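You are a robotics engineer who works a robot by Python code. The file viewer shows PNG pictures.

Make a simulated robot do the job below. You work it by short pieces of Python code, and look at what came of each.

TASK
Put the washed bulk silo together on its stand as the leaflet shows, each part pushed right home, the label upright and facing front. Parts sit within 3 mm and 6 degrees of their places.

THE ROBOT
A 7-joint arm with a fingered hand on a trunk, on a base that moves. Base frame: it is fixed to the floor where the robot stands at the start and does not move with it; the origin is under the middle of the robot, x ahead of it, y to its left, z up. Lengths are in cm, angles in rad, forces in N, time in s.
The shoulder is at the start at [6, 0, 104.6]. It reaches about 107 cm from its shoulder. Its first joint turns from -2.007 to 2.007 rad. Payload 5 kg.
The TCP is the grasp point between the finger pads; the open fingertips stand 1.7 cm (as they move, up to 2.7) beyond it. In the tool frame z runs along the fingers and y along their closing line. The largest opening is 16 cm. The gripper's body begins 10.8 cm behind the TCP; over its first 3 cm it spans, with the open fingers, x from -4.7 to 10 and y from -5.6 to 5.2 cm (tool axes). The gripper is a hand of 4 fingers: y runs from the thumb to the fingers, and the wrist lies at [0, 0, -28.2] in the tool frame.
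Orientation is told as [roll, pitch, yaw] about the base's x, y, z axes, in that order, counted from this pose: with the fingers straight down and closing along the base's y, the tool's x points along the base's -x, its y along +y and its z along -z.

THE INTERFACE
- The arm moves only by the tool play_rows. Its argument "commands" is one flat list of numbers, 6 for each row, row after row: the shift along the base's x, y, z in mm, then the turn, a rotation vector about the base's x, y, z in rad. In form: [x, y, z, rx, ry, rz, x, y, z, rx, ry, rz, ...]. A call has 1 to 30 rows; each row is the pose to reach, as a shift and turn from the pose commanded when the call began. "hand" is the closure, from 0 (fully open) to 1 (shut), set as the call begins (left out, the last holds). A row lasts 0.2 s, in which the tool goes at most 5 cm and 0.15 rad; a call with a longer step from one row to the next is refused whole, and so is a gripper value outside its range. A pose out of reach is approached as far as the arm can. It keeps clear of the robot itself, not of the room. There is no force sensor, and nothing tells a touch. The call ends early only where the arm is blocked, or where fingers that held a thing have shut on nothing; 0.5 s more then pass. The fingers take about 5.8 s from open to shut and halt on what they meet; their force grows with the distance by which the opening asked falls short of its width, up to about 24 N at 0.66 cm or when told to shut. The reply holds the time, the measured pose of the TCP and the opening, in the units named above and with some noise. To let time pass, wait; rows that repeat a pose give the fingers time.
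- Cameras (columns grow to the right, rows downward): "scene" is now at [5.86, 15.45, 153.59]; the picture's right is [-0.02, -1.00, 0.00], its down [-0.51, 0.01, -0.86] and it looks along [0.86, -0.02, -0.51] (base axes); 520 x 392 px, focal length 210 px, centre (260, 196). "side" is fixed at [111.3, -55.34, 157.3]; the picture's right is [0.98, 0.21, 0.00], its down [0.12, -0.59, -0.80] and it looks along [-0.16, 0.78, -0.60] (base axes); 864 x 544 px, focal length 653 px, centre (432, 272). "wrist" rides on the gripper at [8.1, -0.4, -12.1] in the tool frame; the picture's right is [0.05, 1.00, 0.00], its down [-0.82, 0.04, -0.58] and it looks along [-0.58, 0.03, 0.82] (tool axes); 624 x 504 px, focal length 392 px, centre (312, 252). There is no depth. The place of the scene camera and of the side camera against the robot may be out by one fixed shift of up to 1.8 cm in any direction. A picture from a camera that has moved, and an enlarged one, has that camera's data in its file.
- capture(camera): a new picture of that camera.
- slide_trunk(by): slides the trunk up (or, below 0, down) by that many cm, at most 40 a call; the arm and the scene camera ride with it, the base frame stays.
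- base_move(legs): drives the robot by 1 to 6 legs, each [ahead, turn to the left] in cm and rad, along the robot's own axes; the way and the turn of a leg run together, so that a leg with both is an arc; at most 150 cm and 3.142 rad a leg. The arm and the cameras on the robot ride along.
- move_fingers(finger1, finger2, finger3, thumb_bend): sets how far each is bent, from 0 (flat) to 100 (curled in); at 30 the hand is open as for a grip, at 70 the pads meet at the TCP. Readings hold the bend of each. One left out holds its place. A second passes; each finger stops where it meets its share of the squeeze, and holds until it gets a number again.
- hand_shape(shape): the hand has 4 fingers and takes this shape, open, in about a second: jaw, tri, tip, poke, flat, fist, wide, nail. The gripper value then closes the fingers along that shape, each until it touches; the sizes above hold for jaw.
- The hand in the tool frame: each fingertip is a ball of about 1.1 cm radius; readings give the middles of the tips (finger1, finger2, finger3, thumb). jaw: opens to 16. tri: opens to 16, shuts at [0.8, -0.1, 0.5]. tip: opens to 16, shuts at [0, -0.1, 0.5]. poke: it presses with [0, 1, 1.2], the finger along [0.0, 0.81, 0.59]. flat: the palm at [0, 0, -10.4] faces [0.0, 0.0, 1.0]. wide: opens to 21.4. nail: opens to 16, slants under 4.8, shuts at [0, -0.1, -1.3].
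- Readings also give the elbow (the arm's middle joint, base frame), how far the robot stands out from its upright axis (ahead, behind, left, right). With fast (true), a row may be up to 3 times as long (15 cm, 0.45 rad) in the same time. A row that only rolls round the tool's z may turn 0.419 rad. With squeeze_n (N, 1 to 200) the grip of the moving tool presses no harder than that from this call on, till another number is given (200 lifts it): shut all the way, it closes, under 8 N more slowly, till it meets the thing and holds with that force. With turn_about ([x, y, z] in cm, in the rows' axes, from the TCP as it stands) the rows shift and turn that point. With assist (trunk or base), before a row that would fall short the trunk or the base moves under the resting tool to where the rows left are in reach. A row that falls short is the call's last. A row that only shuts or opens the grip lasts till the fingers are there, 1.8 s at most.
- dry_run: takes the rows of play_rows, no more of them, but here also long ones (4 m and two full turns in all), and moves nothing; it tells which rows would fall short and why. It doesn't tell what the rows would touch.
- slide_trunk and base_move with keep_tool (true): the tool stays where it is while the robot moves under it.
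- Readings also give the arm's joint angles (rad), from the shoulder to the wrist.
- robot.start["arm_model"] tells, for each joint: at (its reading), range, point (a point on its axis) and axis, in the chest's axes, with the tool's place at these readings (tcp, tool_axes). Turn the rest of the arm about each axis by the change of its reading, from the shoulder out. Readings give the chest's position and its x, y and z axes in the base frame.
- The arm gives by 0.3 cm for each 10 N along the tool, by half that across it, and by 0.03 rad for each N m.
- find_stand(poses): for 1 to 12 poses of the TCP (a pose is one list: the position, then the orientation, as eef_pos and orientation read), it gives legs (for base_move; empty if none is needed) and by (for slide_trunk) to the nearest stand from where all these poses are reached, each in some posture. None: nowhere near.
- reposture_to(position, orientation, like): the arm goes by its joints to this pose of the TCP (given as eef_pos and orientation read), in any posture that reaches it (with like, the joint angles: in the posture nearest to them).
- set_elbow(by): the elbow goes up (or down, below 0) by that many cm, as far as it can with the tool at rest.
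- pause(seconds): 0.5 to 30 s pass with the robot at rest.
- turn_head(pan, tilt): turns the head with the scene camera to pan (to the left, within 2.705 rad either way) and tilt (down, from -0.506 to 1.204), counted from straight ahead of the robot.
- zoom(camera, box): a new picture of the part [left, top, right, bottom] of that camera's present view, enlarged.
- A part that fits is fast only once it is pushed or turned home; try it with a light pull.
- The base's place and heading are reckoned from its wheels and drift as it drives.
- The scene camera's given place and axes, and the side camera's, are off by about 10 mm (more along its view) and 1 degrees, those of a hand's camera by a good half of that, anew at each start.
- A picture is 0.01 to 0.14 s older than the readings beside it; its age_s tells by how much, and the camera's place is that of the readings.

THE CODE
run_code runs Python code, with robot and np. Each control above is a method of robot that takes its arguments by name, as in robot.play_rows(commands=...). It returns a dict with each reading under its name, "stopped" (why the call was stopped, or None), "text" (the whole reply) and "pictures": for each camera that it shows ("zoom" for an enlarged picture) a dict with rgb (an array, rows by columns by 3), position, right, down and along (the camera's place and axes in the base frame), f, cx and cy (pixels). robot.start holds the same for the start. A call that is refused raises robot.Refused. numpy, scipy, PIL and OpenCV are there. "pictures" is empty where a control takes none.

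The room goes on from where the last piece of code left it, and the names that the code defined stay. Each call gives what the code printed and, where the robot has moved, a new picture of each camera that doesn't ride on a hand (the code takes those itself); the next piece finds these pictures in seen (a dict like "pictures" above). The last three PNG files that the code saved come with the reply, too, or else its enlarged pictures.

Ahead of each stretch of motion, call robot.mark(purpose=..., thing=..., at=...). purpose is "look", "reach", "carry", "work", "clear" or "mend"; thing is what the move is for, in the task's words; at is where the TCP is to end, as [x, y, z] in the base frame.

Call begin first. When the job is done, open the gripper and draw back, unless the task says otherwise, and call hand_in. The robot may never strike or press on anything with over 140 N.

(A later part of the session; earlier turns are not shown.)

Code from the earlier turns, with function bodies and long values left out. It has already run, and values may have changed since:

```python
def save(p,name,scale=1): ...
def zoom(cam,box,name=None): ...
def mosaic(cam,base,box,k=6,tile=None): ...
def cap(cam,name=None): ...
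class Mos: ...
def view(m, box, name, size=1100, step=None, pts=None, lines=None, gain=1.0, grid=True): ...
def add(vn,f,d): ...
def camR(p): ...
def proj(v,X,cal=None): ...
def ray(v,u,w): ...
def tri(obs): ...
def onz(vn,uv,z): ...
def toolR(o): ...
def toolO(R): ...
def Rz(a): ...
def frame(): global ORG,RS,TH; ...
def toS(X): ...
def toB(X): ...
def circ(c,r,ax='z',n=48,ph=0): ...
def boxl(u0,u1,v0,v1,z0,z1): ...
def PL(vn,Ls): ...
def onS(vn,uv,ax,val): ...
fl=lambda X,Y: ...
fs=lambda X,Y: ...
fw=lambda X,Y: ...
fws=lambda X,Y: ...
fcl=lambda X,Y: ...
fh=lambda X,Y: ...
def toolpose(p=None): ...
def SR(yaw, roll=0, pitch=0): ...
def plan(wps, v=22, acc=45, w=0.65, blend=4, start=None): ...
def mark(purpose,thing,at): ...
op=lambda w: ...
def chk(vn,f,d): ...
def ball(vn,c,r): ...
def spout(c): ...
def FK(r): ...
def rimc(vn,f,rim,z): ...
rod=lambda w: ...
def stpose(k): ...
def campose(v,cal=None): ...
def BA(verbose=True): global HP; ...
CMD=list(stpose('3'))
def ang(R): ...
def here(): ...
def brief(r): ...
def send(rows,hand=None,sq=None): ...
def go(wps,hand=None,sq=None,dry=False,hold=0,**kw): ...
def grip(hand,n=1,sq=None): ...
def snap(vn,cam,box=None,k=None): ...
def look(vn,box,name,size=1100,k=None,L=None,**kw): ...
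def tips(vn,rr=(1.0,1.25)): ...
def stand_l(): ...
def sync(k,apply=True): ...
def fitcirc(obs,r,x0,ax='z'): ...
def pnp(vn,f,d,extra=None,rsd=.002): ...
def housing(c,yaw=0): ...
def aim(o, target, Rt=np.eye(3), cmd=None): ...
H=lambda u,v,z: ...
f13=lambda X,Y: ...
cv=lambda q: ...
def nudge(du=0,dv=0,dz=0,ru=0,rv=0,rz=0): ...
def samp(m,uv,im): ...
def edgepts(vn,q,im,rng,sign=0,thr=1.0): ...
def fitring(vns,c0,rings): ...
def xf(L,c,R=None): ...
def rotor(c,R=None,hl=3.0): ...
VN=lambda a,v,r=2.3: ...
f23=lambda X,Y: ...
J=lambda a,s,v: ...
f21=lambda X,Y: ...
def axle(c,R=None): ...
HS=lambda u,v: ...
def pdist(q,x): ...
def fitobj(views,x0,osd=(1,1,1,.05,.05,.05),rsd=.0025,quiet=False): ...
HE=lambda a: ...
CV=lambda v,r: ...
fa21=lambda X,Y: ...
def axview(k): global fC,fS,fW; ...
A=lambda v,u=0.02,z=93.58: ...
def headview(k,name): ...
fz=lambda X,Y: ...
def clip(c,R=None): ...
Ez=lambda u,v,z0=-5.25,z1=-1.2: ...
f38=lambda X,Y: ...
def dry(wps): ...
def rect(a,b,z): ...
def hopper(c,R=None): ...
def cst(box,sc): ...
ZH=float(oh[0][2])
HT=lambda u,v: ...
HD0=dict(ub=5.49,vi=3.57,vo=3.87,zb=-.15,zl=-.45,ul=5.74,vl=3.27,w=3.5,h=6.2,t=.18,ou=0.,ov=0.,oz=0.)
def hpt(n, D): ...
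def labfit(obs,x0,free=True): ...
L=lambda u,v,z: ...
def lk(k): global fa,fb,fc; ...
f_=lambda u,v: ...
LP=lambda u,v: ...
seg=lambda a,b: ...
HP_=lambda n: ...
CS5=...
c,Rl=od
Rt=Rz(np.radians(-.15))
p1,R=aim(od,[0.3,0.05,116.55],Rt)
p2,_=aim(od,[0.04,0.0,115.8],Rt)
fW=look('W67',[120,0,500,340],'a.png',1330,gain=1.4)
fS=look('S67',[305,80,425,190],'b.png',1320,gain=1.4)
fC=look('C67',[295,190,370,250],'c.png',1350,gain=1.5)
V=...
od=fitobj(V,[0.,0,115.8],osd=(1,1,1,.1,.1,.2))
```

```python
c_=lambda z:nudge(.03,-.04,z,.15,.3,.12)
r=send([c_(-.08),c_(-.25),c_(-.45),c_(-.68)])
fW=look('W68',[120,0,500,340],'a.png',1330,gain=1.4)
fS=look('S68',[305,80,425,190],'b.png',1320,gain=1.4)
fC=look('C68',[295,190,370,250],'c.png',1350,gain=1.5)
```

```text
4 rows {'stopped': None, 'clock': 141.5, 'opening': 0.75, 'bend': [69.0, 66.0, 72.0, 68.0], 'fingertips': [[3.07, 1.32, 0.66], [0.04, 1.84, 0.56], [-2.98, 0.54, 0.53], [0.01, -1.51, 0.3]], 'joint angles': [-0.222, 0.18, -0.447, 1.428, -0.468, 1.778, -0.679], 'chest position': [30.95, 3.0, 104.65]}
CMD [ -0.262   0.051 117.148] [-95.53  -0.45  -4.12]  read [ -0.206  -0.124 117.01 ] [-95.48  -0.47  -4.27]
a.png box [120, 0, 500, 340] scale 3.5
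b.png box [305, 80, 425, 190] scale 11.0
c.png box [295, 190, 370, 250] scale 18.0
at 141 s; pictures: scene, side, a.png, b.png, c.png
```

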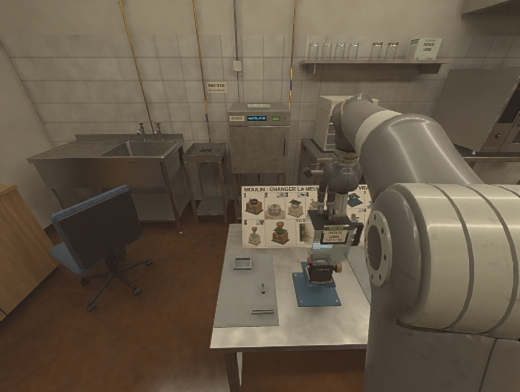

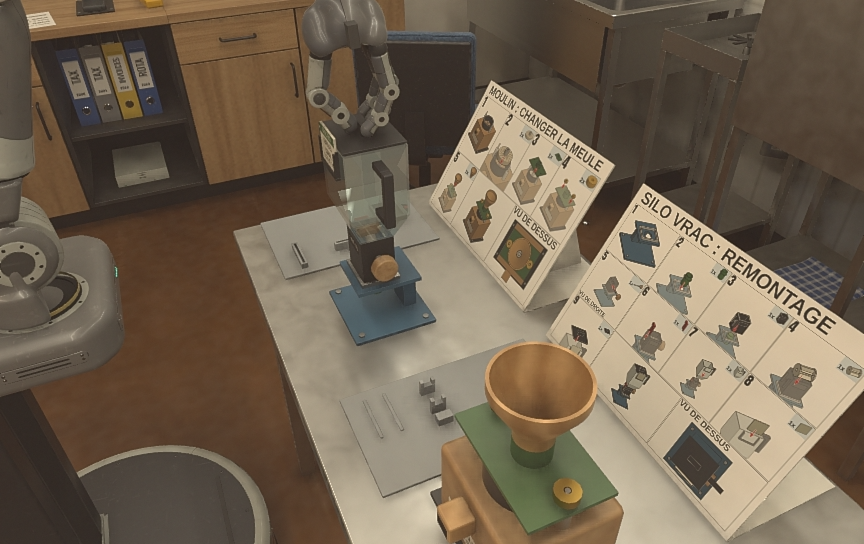

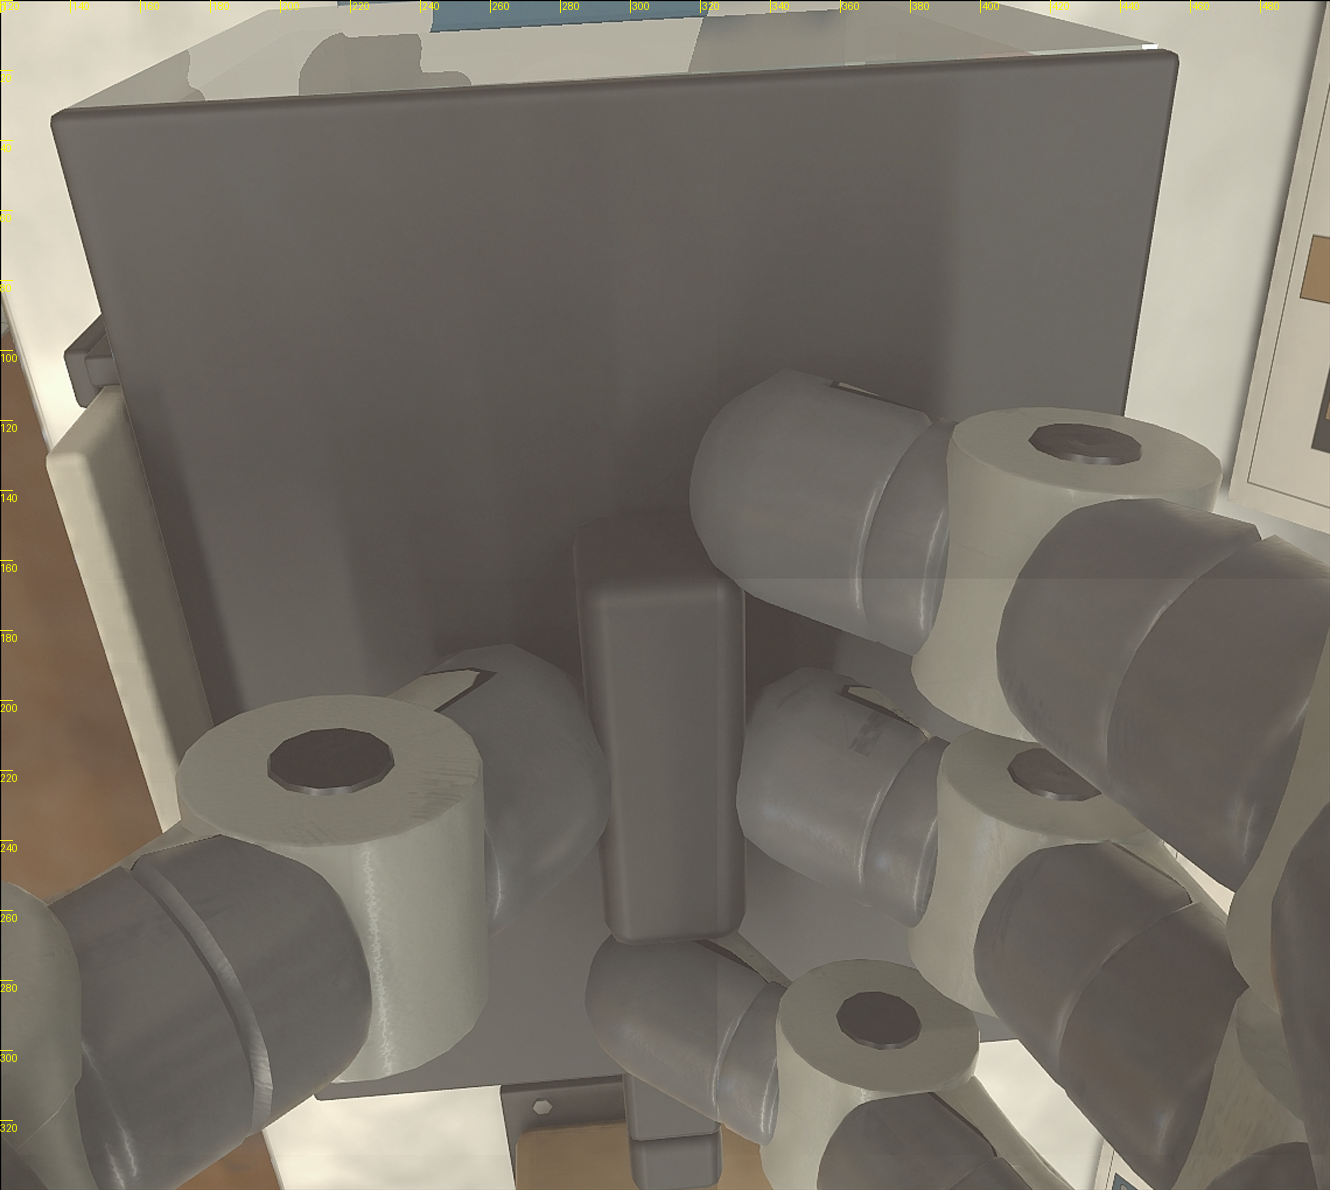

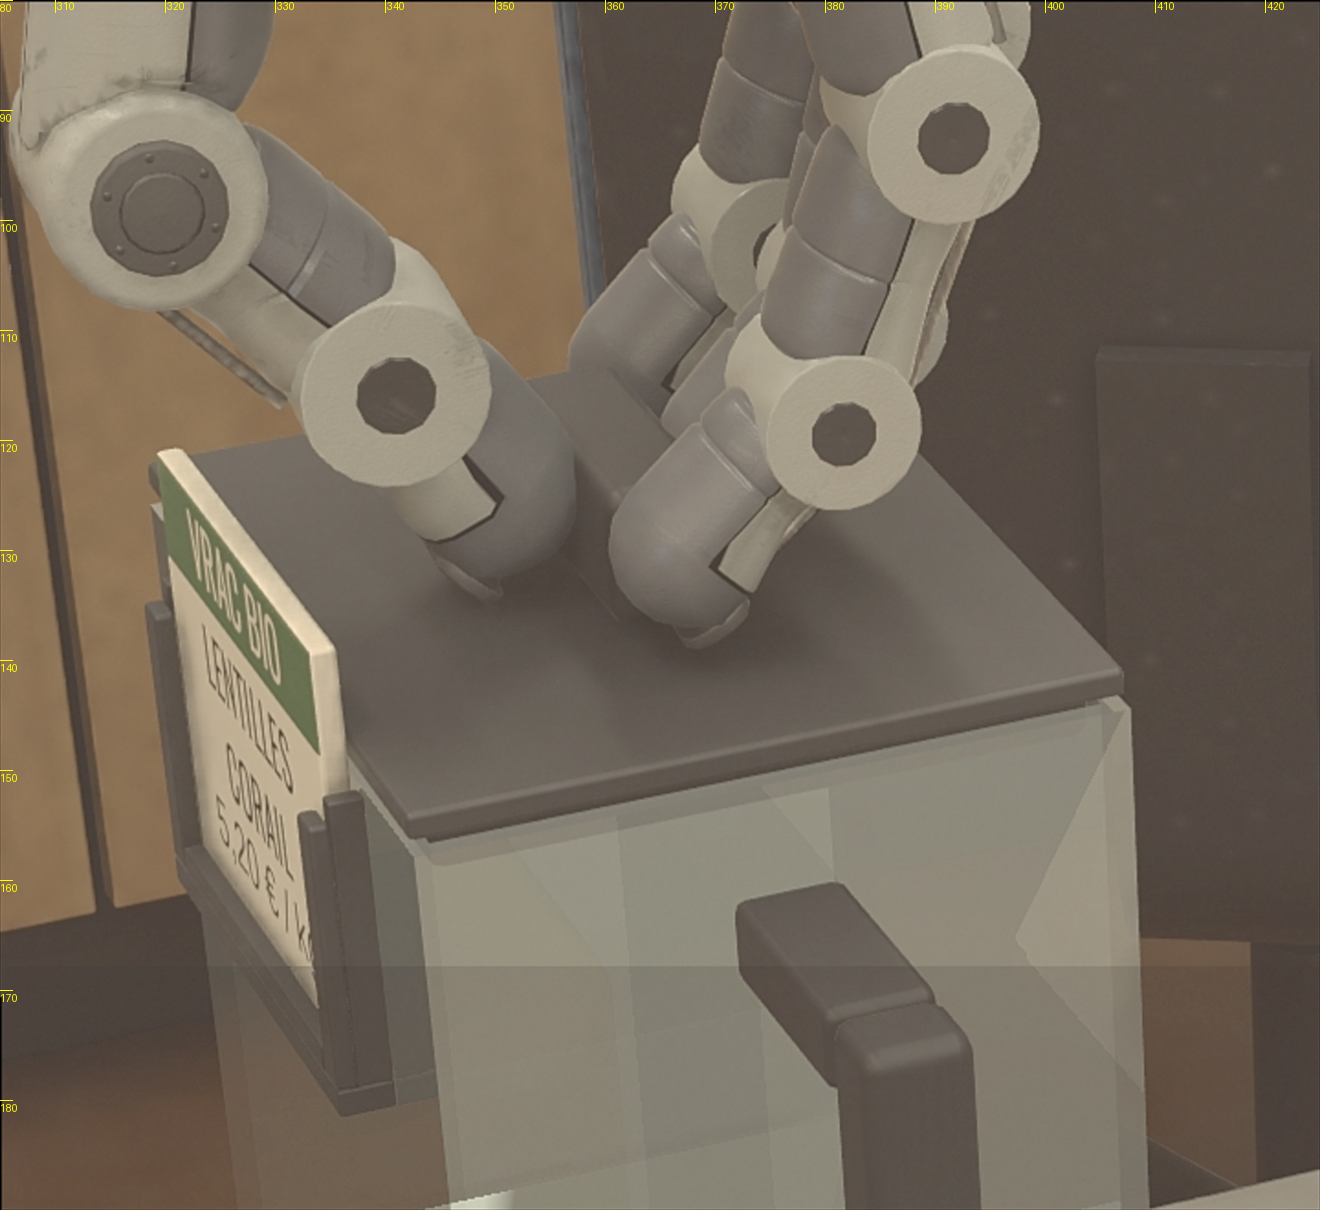

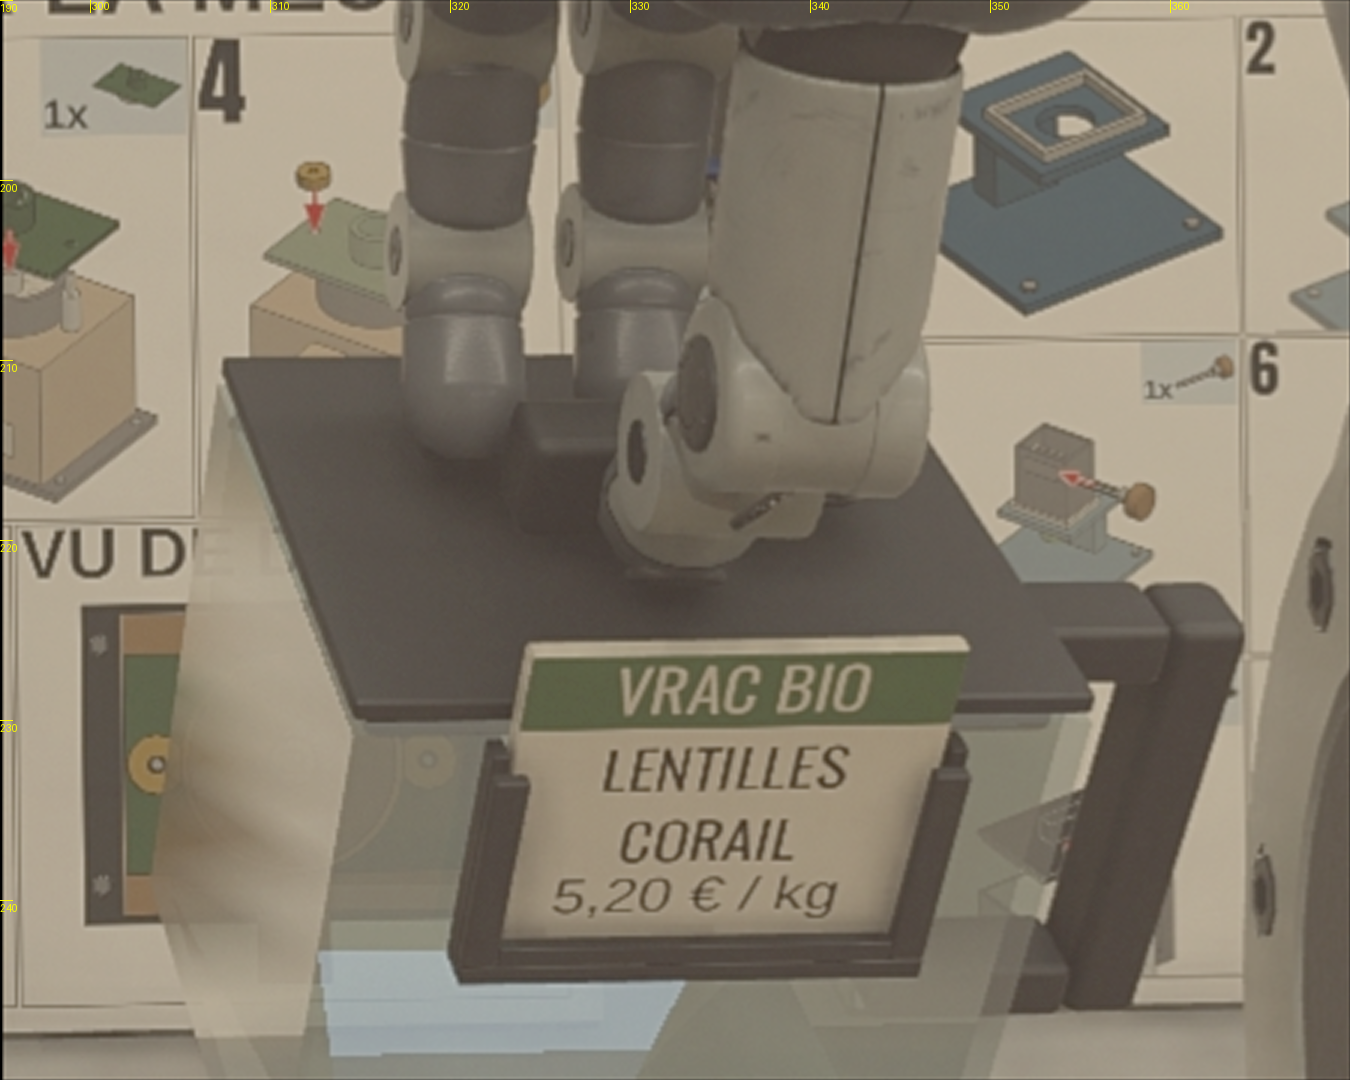

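```python
mark('work','lid',toS(CMD[0])+[0,0,-1.05])
r=send([nudge(dz=-.35),nudge(dz=-.75),nudge(dz=-1.05),nudge(dz=-1.05)])
fS=look('S69',[305,100,425,190],'a.png',1320,gain=1.4)
mark('work','lid',toS(CMD[0])+[0,0,1.1])
r=send([nudge(dz=.5),nudge(dz=.85),nudge(dz=1.1)])
fS=look('S70',[305,100,425,190],'b.png',1320,gain=1.4)
fC=look('C70',[295,190,370,250],'c.png',1350,gain=1.5)
```

```text
4 rows {'stopped': None, 'clock': 142.4, 'opening': 0.79, 'bend': [69.0, 66.0, 72.0, 68.0], 'fingertips': [[3.07, 1.32, 0.66], [-0.04, 1.93, 0.58], [-2.98, 0.54, 0.53], [0.01, -1.51, 0.3]], 'joint angles': [-0.22, 0.178, -0.445, 1.438, -0.461, 1.765, -0.674], 'chest position': [30.9, 2.99, 104.67]}
CMD [ -0.262   0.051 116.098] [-95.53  -0.45  -4.12]  read [ -0.252  -0.153 116.73 ] [-95.31  -0.36  -4.46]
a.png box [305, 100, 425, 190] scale 11.0
3 rows {'stopped': None, 'clock': 143.4, 'opening': 0.7, 'bend': [69.0, 66.0, 72.0, 68.0], 'fingertips': [[3.07, 1.32, 0.66], [-0.03, 1.81, 0.62], [-2.98, 0.54, 0.53], [0.01, -1.51, 0.3]], 'joint angles': [-0.22, 0.18, -0.445, 1.422, -0.471, 1.785, -0.681], 'chest position': [30.93, 2.99, 104.65]}
CMD [ -0.262   0.051 117.198] [-95.53  -0.45  -4.12]  read [ -0.304  -0.054 117.21 ] [-95.52  -0.6   -4.43]
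b.png box [305, 100, 425, 190] scale 11.0
c.png box [295, 190, 370, 250] scale 18.0
at 143 s; pictures: scene, side, a.png, b.png, c.png
```

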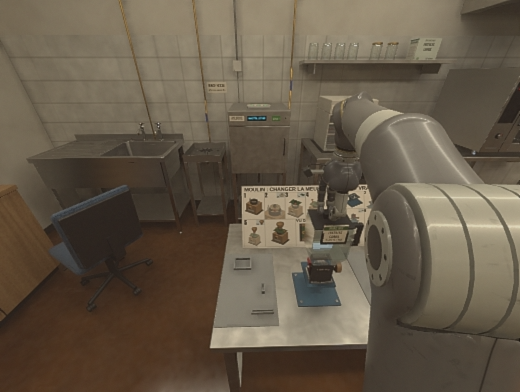

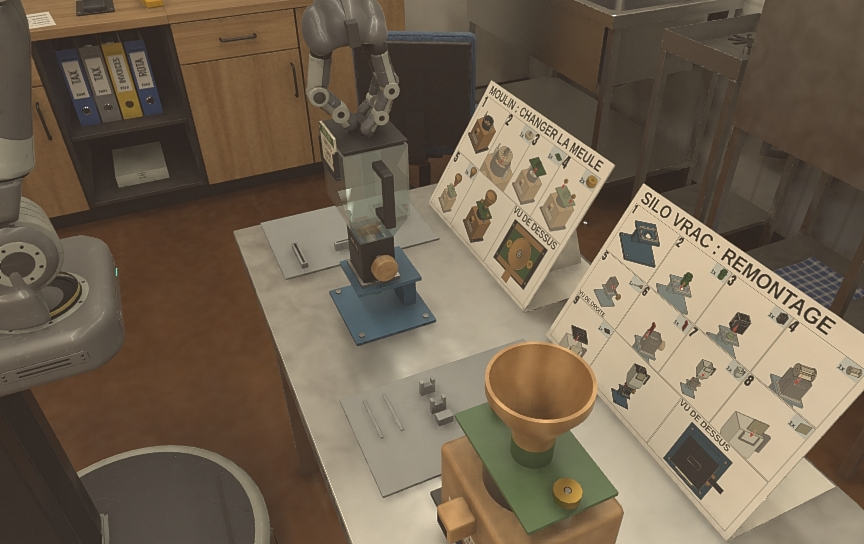

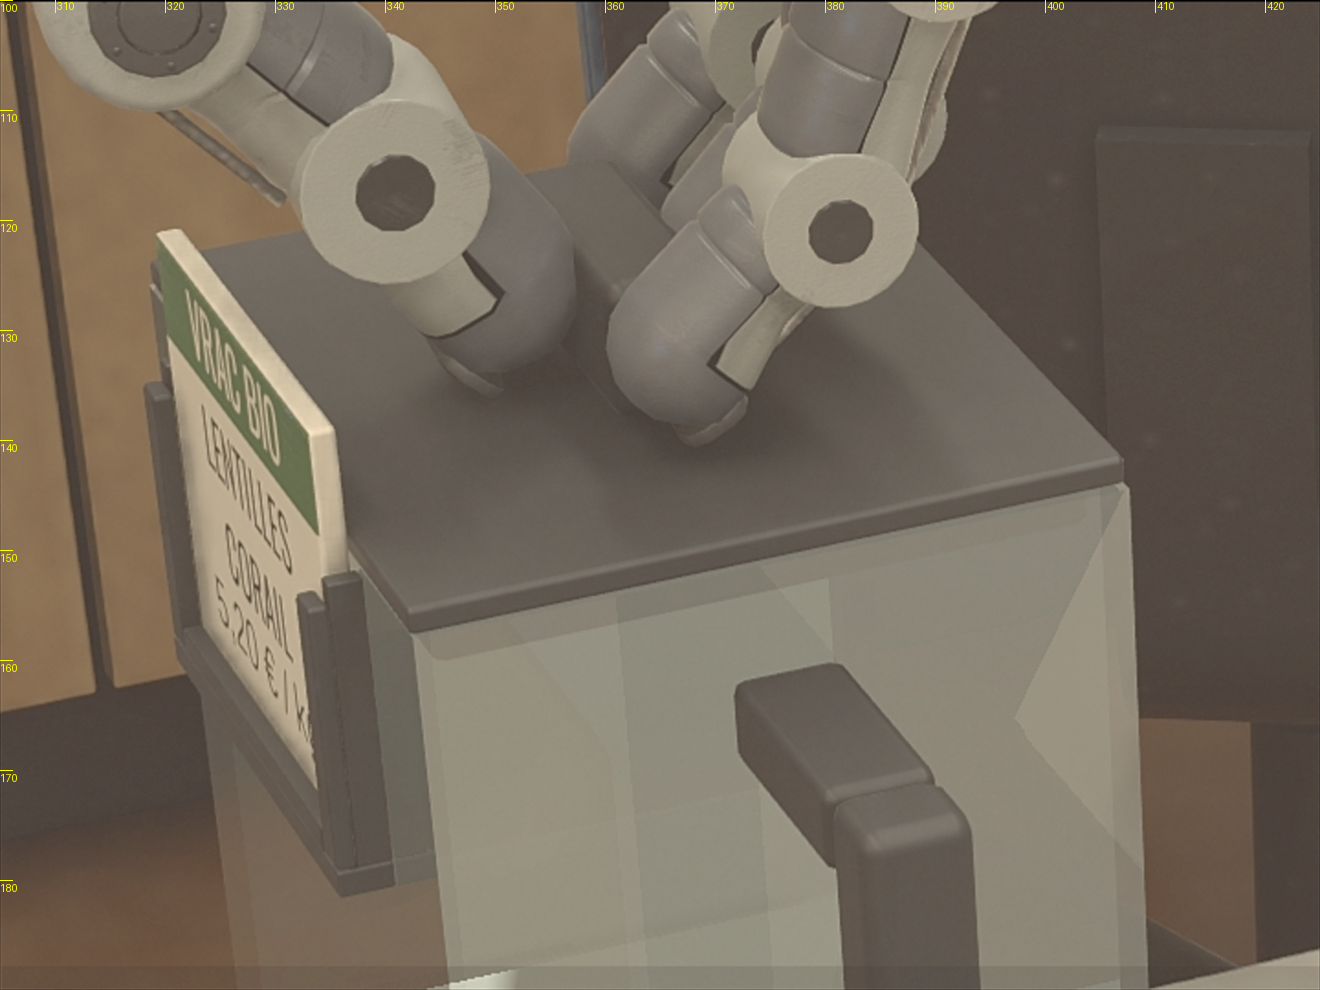

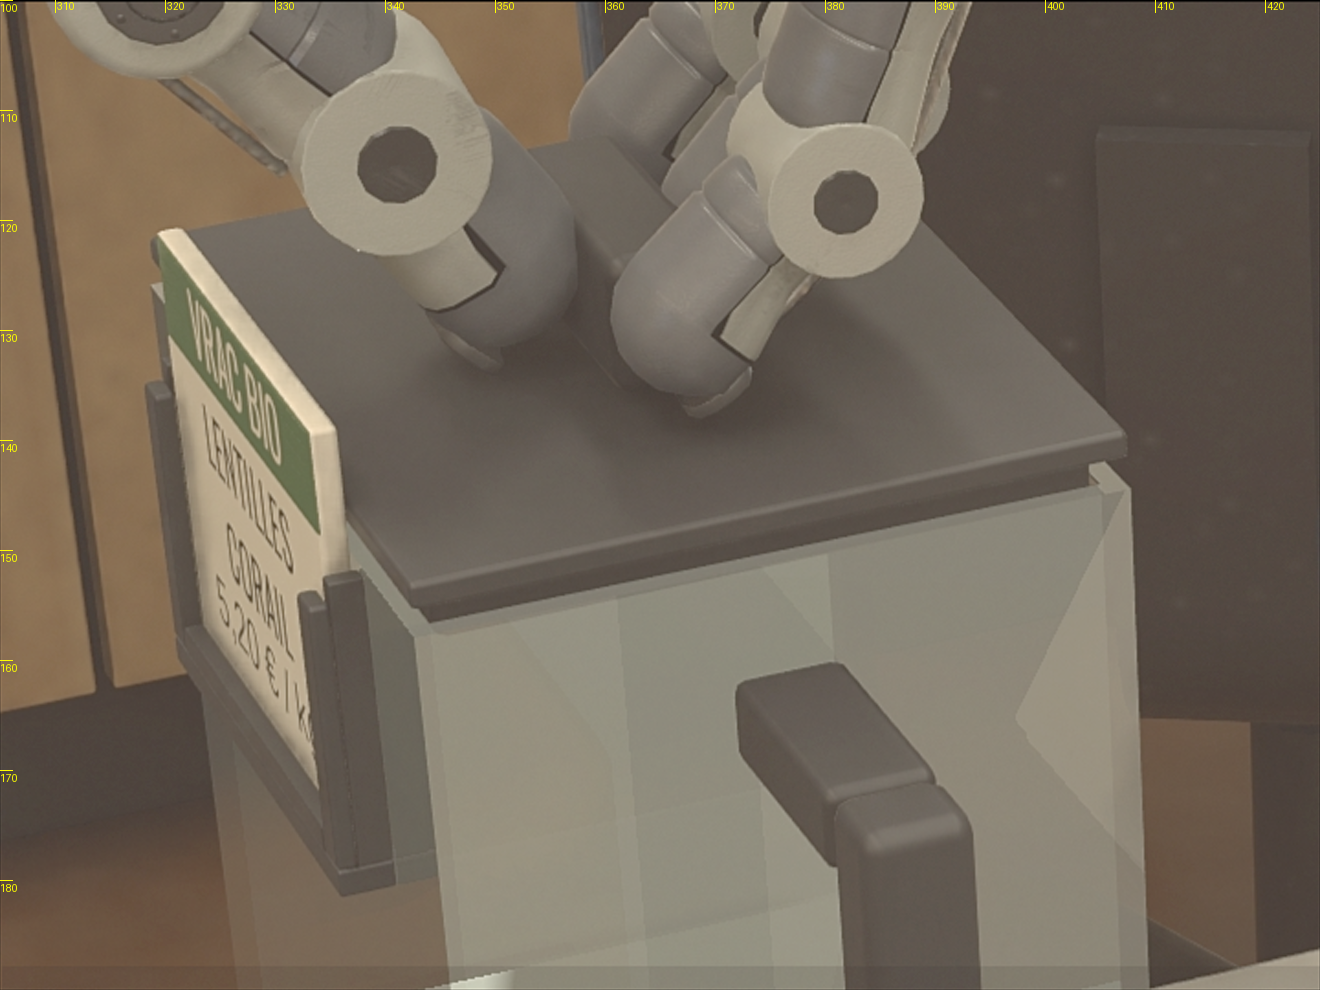

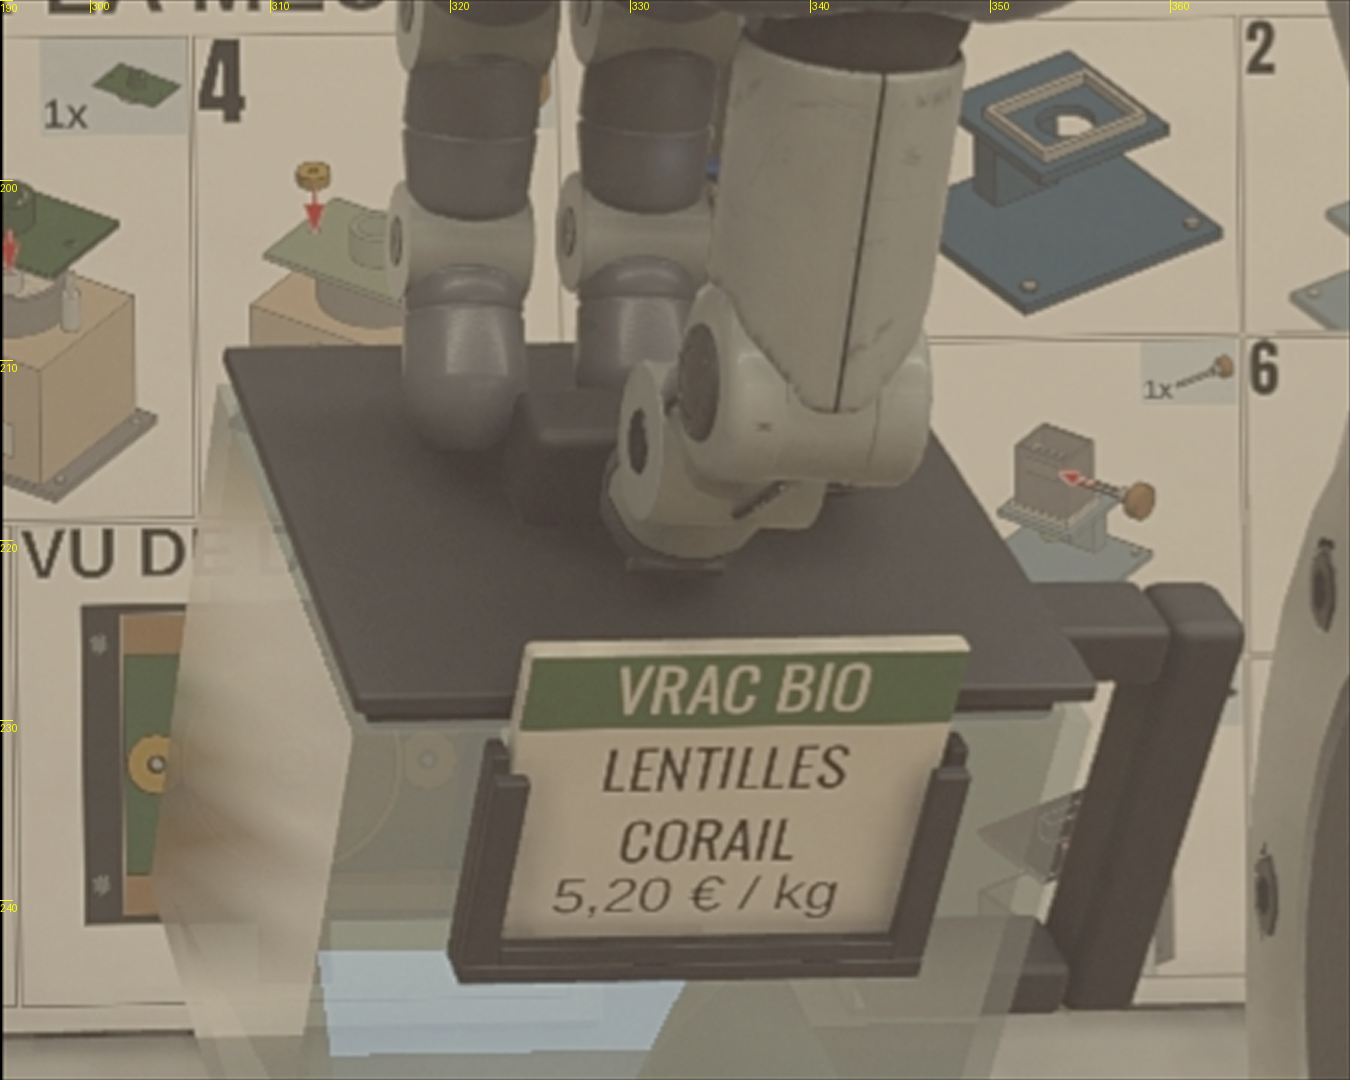

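```python
mark('work','lid',toS(CMD[0])+[0,0,.85])
r=send([nudge(dz=.4),nudge(dz=.85)])
fW=look('W71',[120,0,500,340],'a.png',1330,gain=1.4)
fS=look('S71',[305,80,425,190],'b.png',1320,gain=1.4)
fC=look('C71',[295,190,370,250],'c.png',1350,gain=1.5)
```

```text
2 rows {'stopped': None, 'clock': 144.0, 'opening': 0.7, 'bend': [69.0, 66.0, 72.0, 68.0], 'fingertips': [[3.07, 1.32, 0.66], [-0.03, 1.81, 0.62], [-2.98, 0.54, 0.53], [0.01, -1.51, 0.3]], 'joint angles': [-0.216, 0.183, -0.443, 1.398, -0.483, 1.815, -0.695], 'chest position': [30.94, 3.0, 104.65]}
CMD [ -0.262   0.051 118.048] [-95.53  -0.45  -4.12]  read [ -0.259  -0.111 118.1  ] [-95.53  -0.55  -4.44]
a.png box [120, 0, 500, 340] scale 3.5
b.png box [305, 80, 425, 190] scale 11.0
c.png box [295, 190, 370, 250] scale 18.0
at 144 s; pictures: scene, side, a.png, b.png, c.png
```

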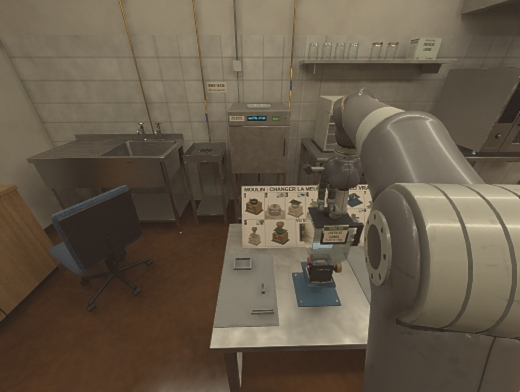

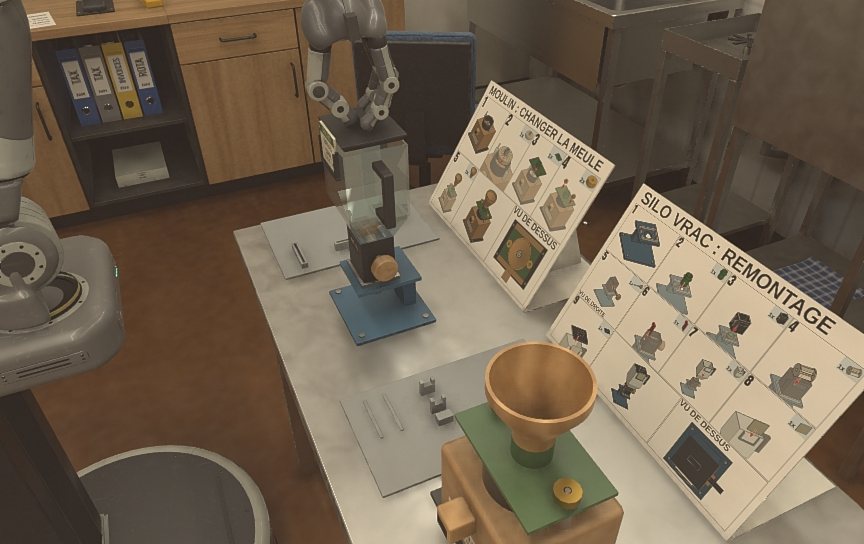

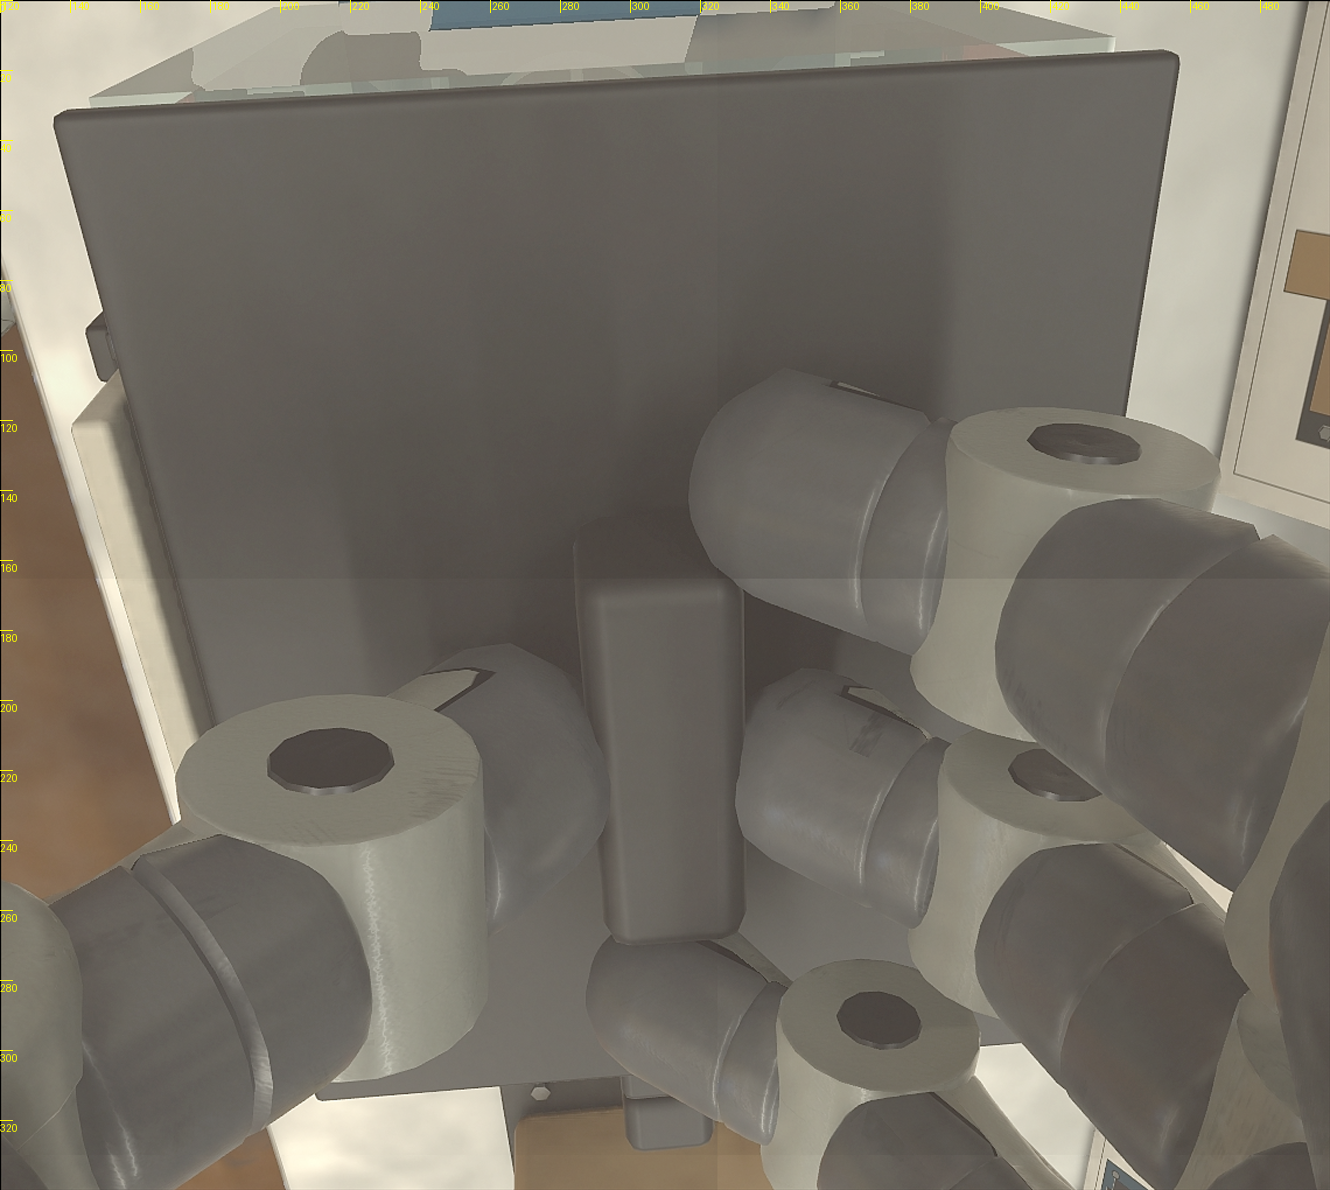

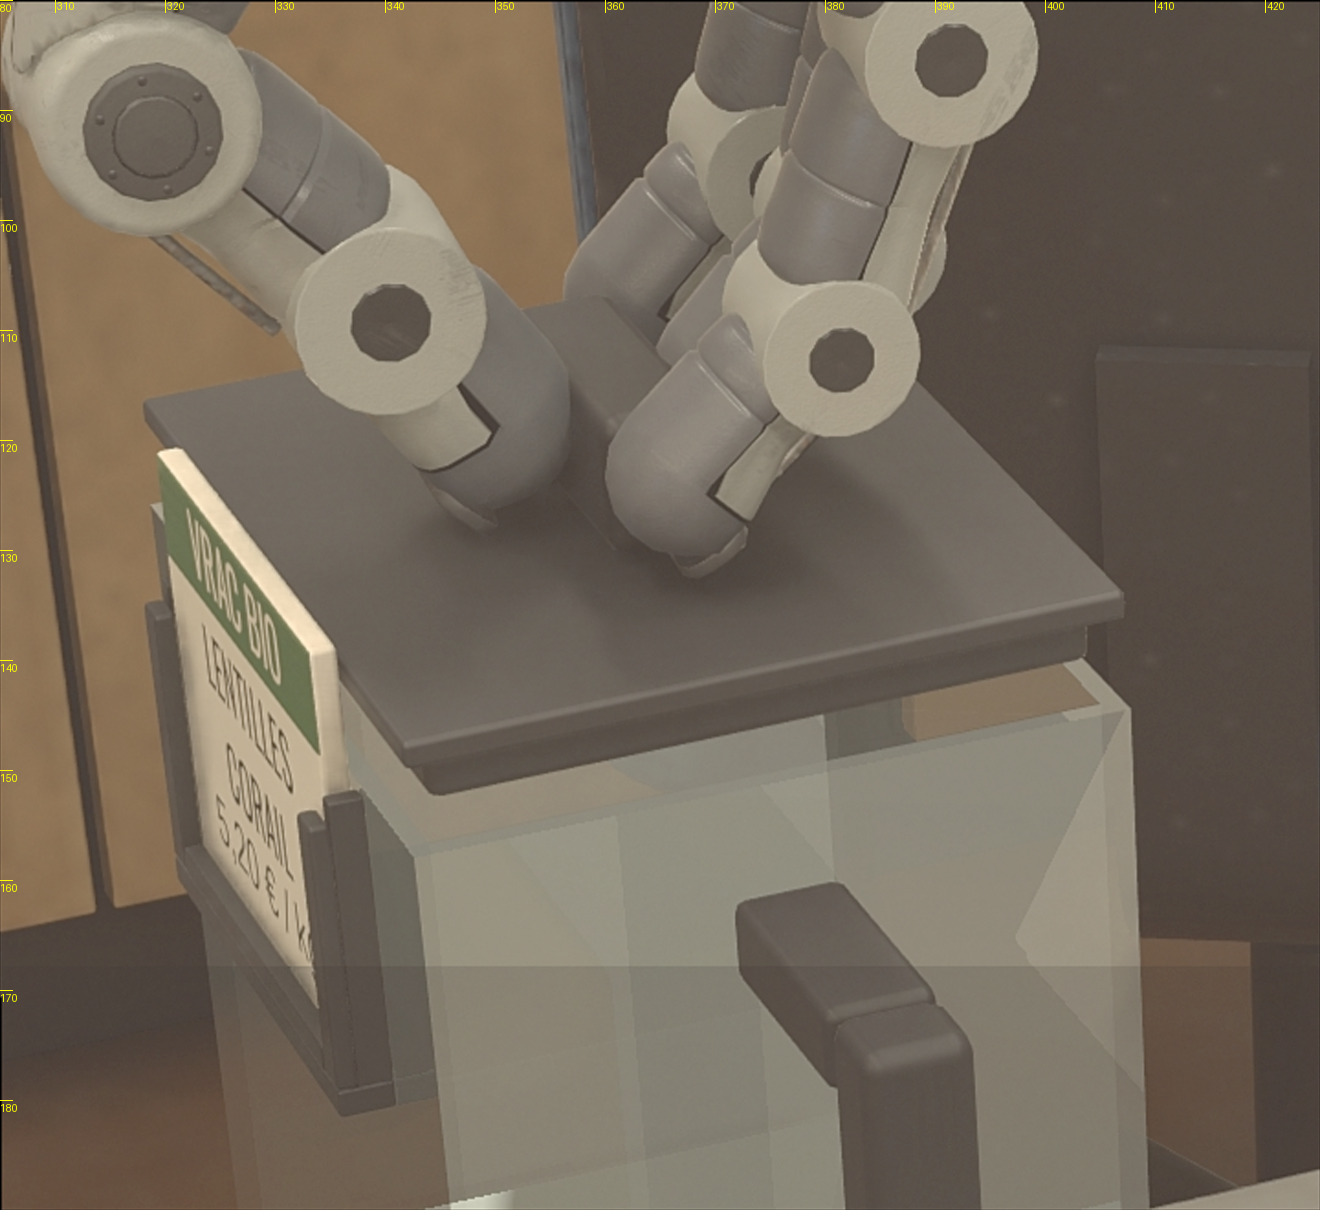

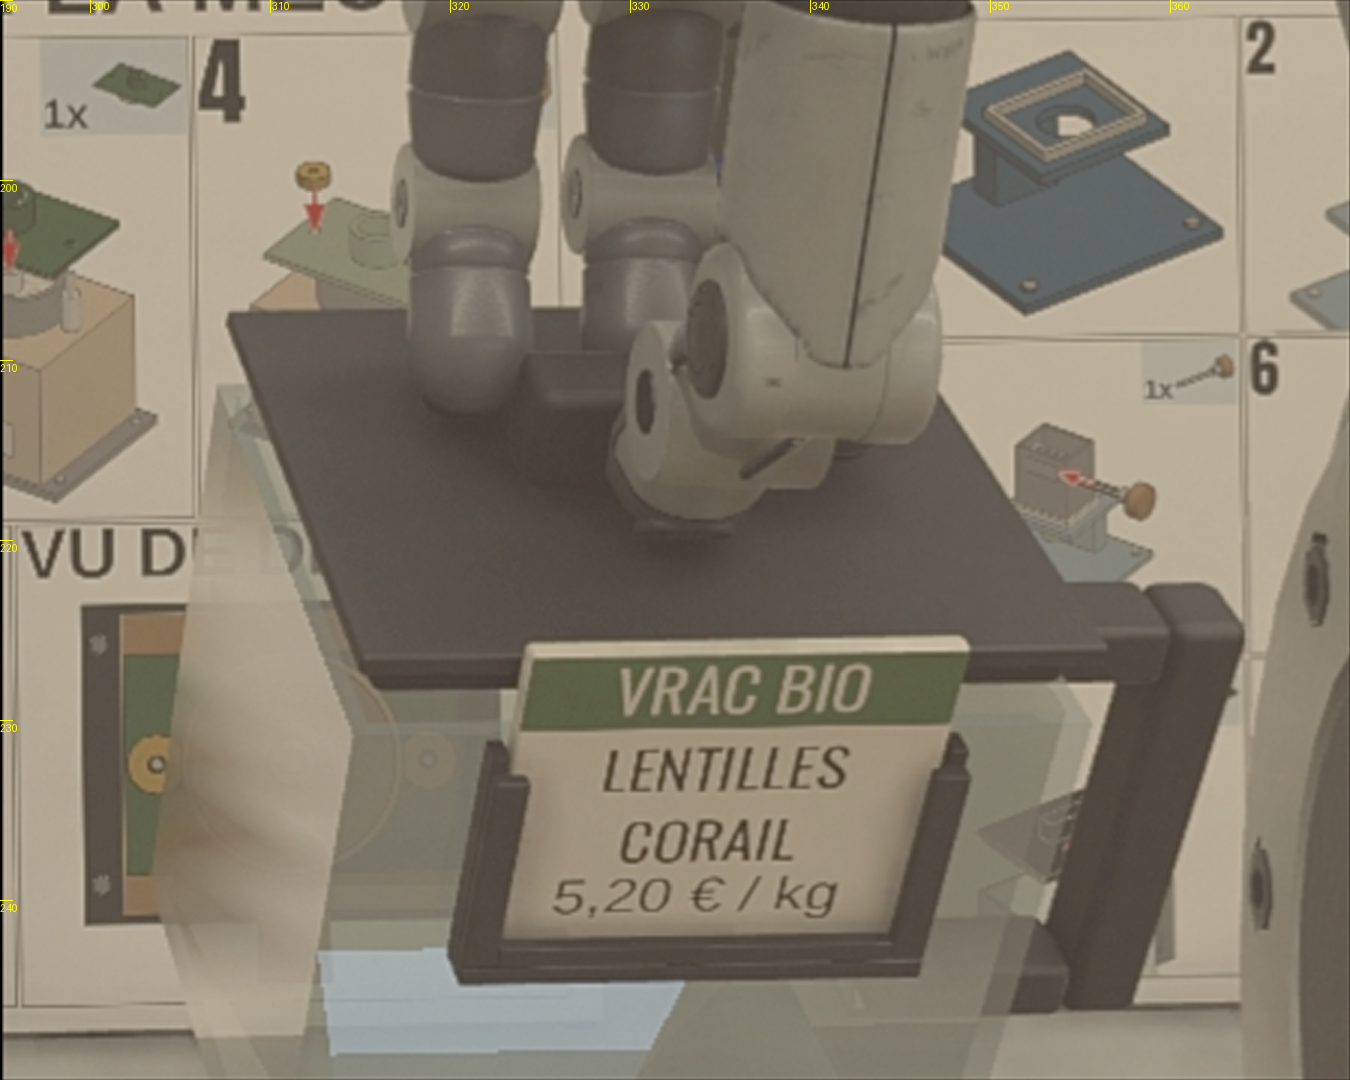

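```python
V=[('S71',fS,{},{LP(-1,1):(143,402),LP(-1,-1):(404,747),LP(1,-1):(1125,594)}),
('C71',fC,CS5,{LP(1,1):(229,313),LP(-1,1):(363,658),LP(-1,-1):(1109,648)}),
('W71',fW,{HP_(('top',1,1)):(1115,36),HP_(('top',-1,1)):(89,97)},{LP(-1,1):(52,121),LP(1,1):(1182,57),LP(-1,-1):(316,1101)},[(seg(LP(-1,-1),LP(1,-1)),[(1020,1042)]),(seg(LP(1,1),LP(1,-1)),[(1127,414)])])]
od=fitobj(V,[0.,0,116],osd=(1,1,1,.1,.1,.2))
c=od[0]
if abs(c[0]+.01)<.07 and abs(c[1])<.07:
    du,dv=-(c[0]+.01)*.5,-c[1]*.5; h=c[2]-114.86
    mark('work','lid',toS(CMD[0])+[du,dv,-h-1.1])
    r=send([nudge(du,dv,z) for z in (-.3,-.55,-.8,-h,-h-.4,-h-.8,-h-1.1,-h-1.1)])
    fS=look('S72',[305,100,425,190],'b.png',1320,gain=1.4)
    fC=look('C72',[295,190,370,290],'c.png',1400,gain=1.5)
    fW=look('W72',[120,0,500,340],'a.png',1330,gain=1.4)
```

```text
S71 [-0.2, -0.0, -0.0, 0.1, 0.2, 0.2]
C71 [-0.0, 0.0, -0.0, 0.0, -0.1, 0.1, -0.0, -0.1, 0.1, 0.0, -0.0, -0.0, -0.0, -0.1, 0.0, 0.1, 0.1, -0.0]
W71 [-0.2, 0.0, 0.1, 0.1, -0.0, -0.5, 0.1, 0.1, 0.3, 0.2, -0.1, -0.1]
object [  0.024  -0.016 116.04 ] rot U,V,z deg [-0.14 -0.48 -0.23] sd [0.01  0.009 0.015] [0.12 0.15 0.07]
true [ -0.269  -0.097 118.084] [-95.45  -0.75  -4.36] cmd then [ -0.262   0.051 118.048] [-95.53  -0.45  -4.12]
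8 rows {'stopped': None, 'clock': 145.7, 'opening': 0.82, 'bend': [68.0, 66.0, 72.0, 68.0], 'fingertips': [[3.07, 1.32, 0.66], [0.02, 1.91, 0.65], [-2.98, 0.47, 0.37], [-0.03, -1.38, 0.32]], 'joint angles': [-0.216, 0.178, -0.442, 1.442, -0.459, 1.761, -0.67], 'chest position': [30.9, 2.91, 104.64]}
CMD [ -0.279   0.059 115.767] [-95.53  -0.45  -4.12]  read [ -0.399  -0.084 116.8  ] [-95.48  -0.49  -4.5 ]
b.png box [305, 100, 425, 190] scale 11.0
c.png box [295, 190, 370, 290] scale 14.0
a.png box [120, 0, 500, 340] scale 3.5
at 146 s; pictures: scene, side, b.png, c.png, a.png
```

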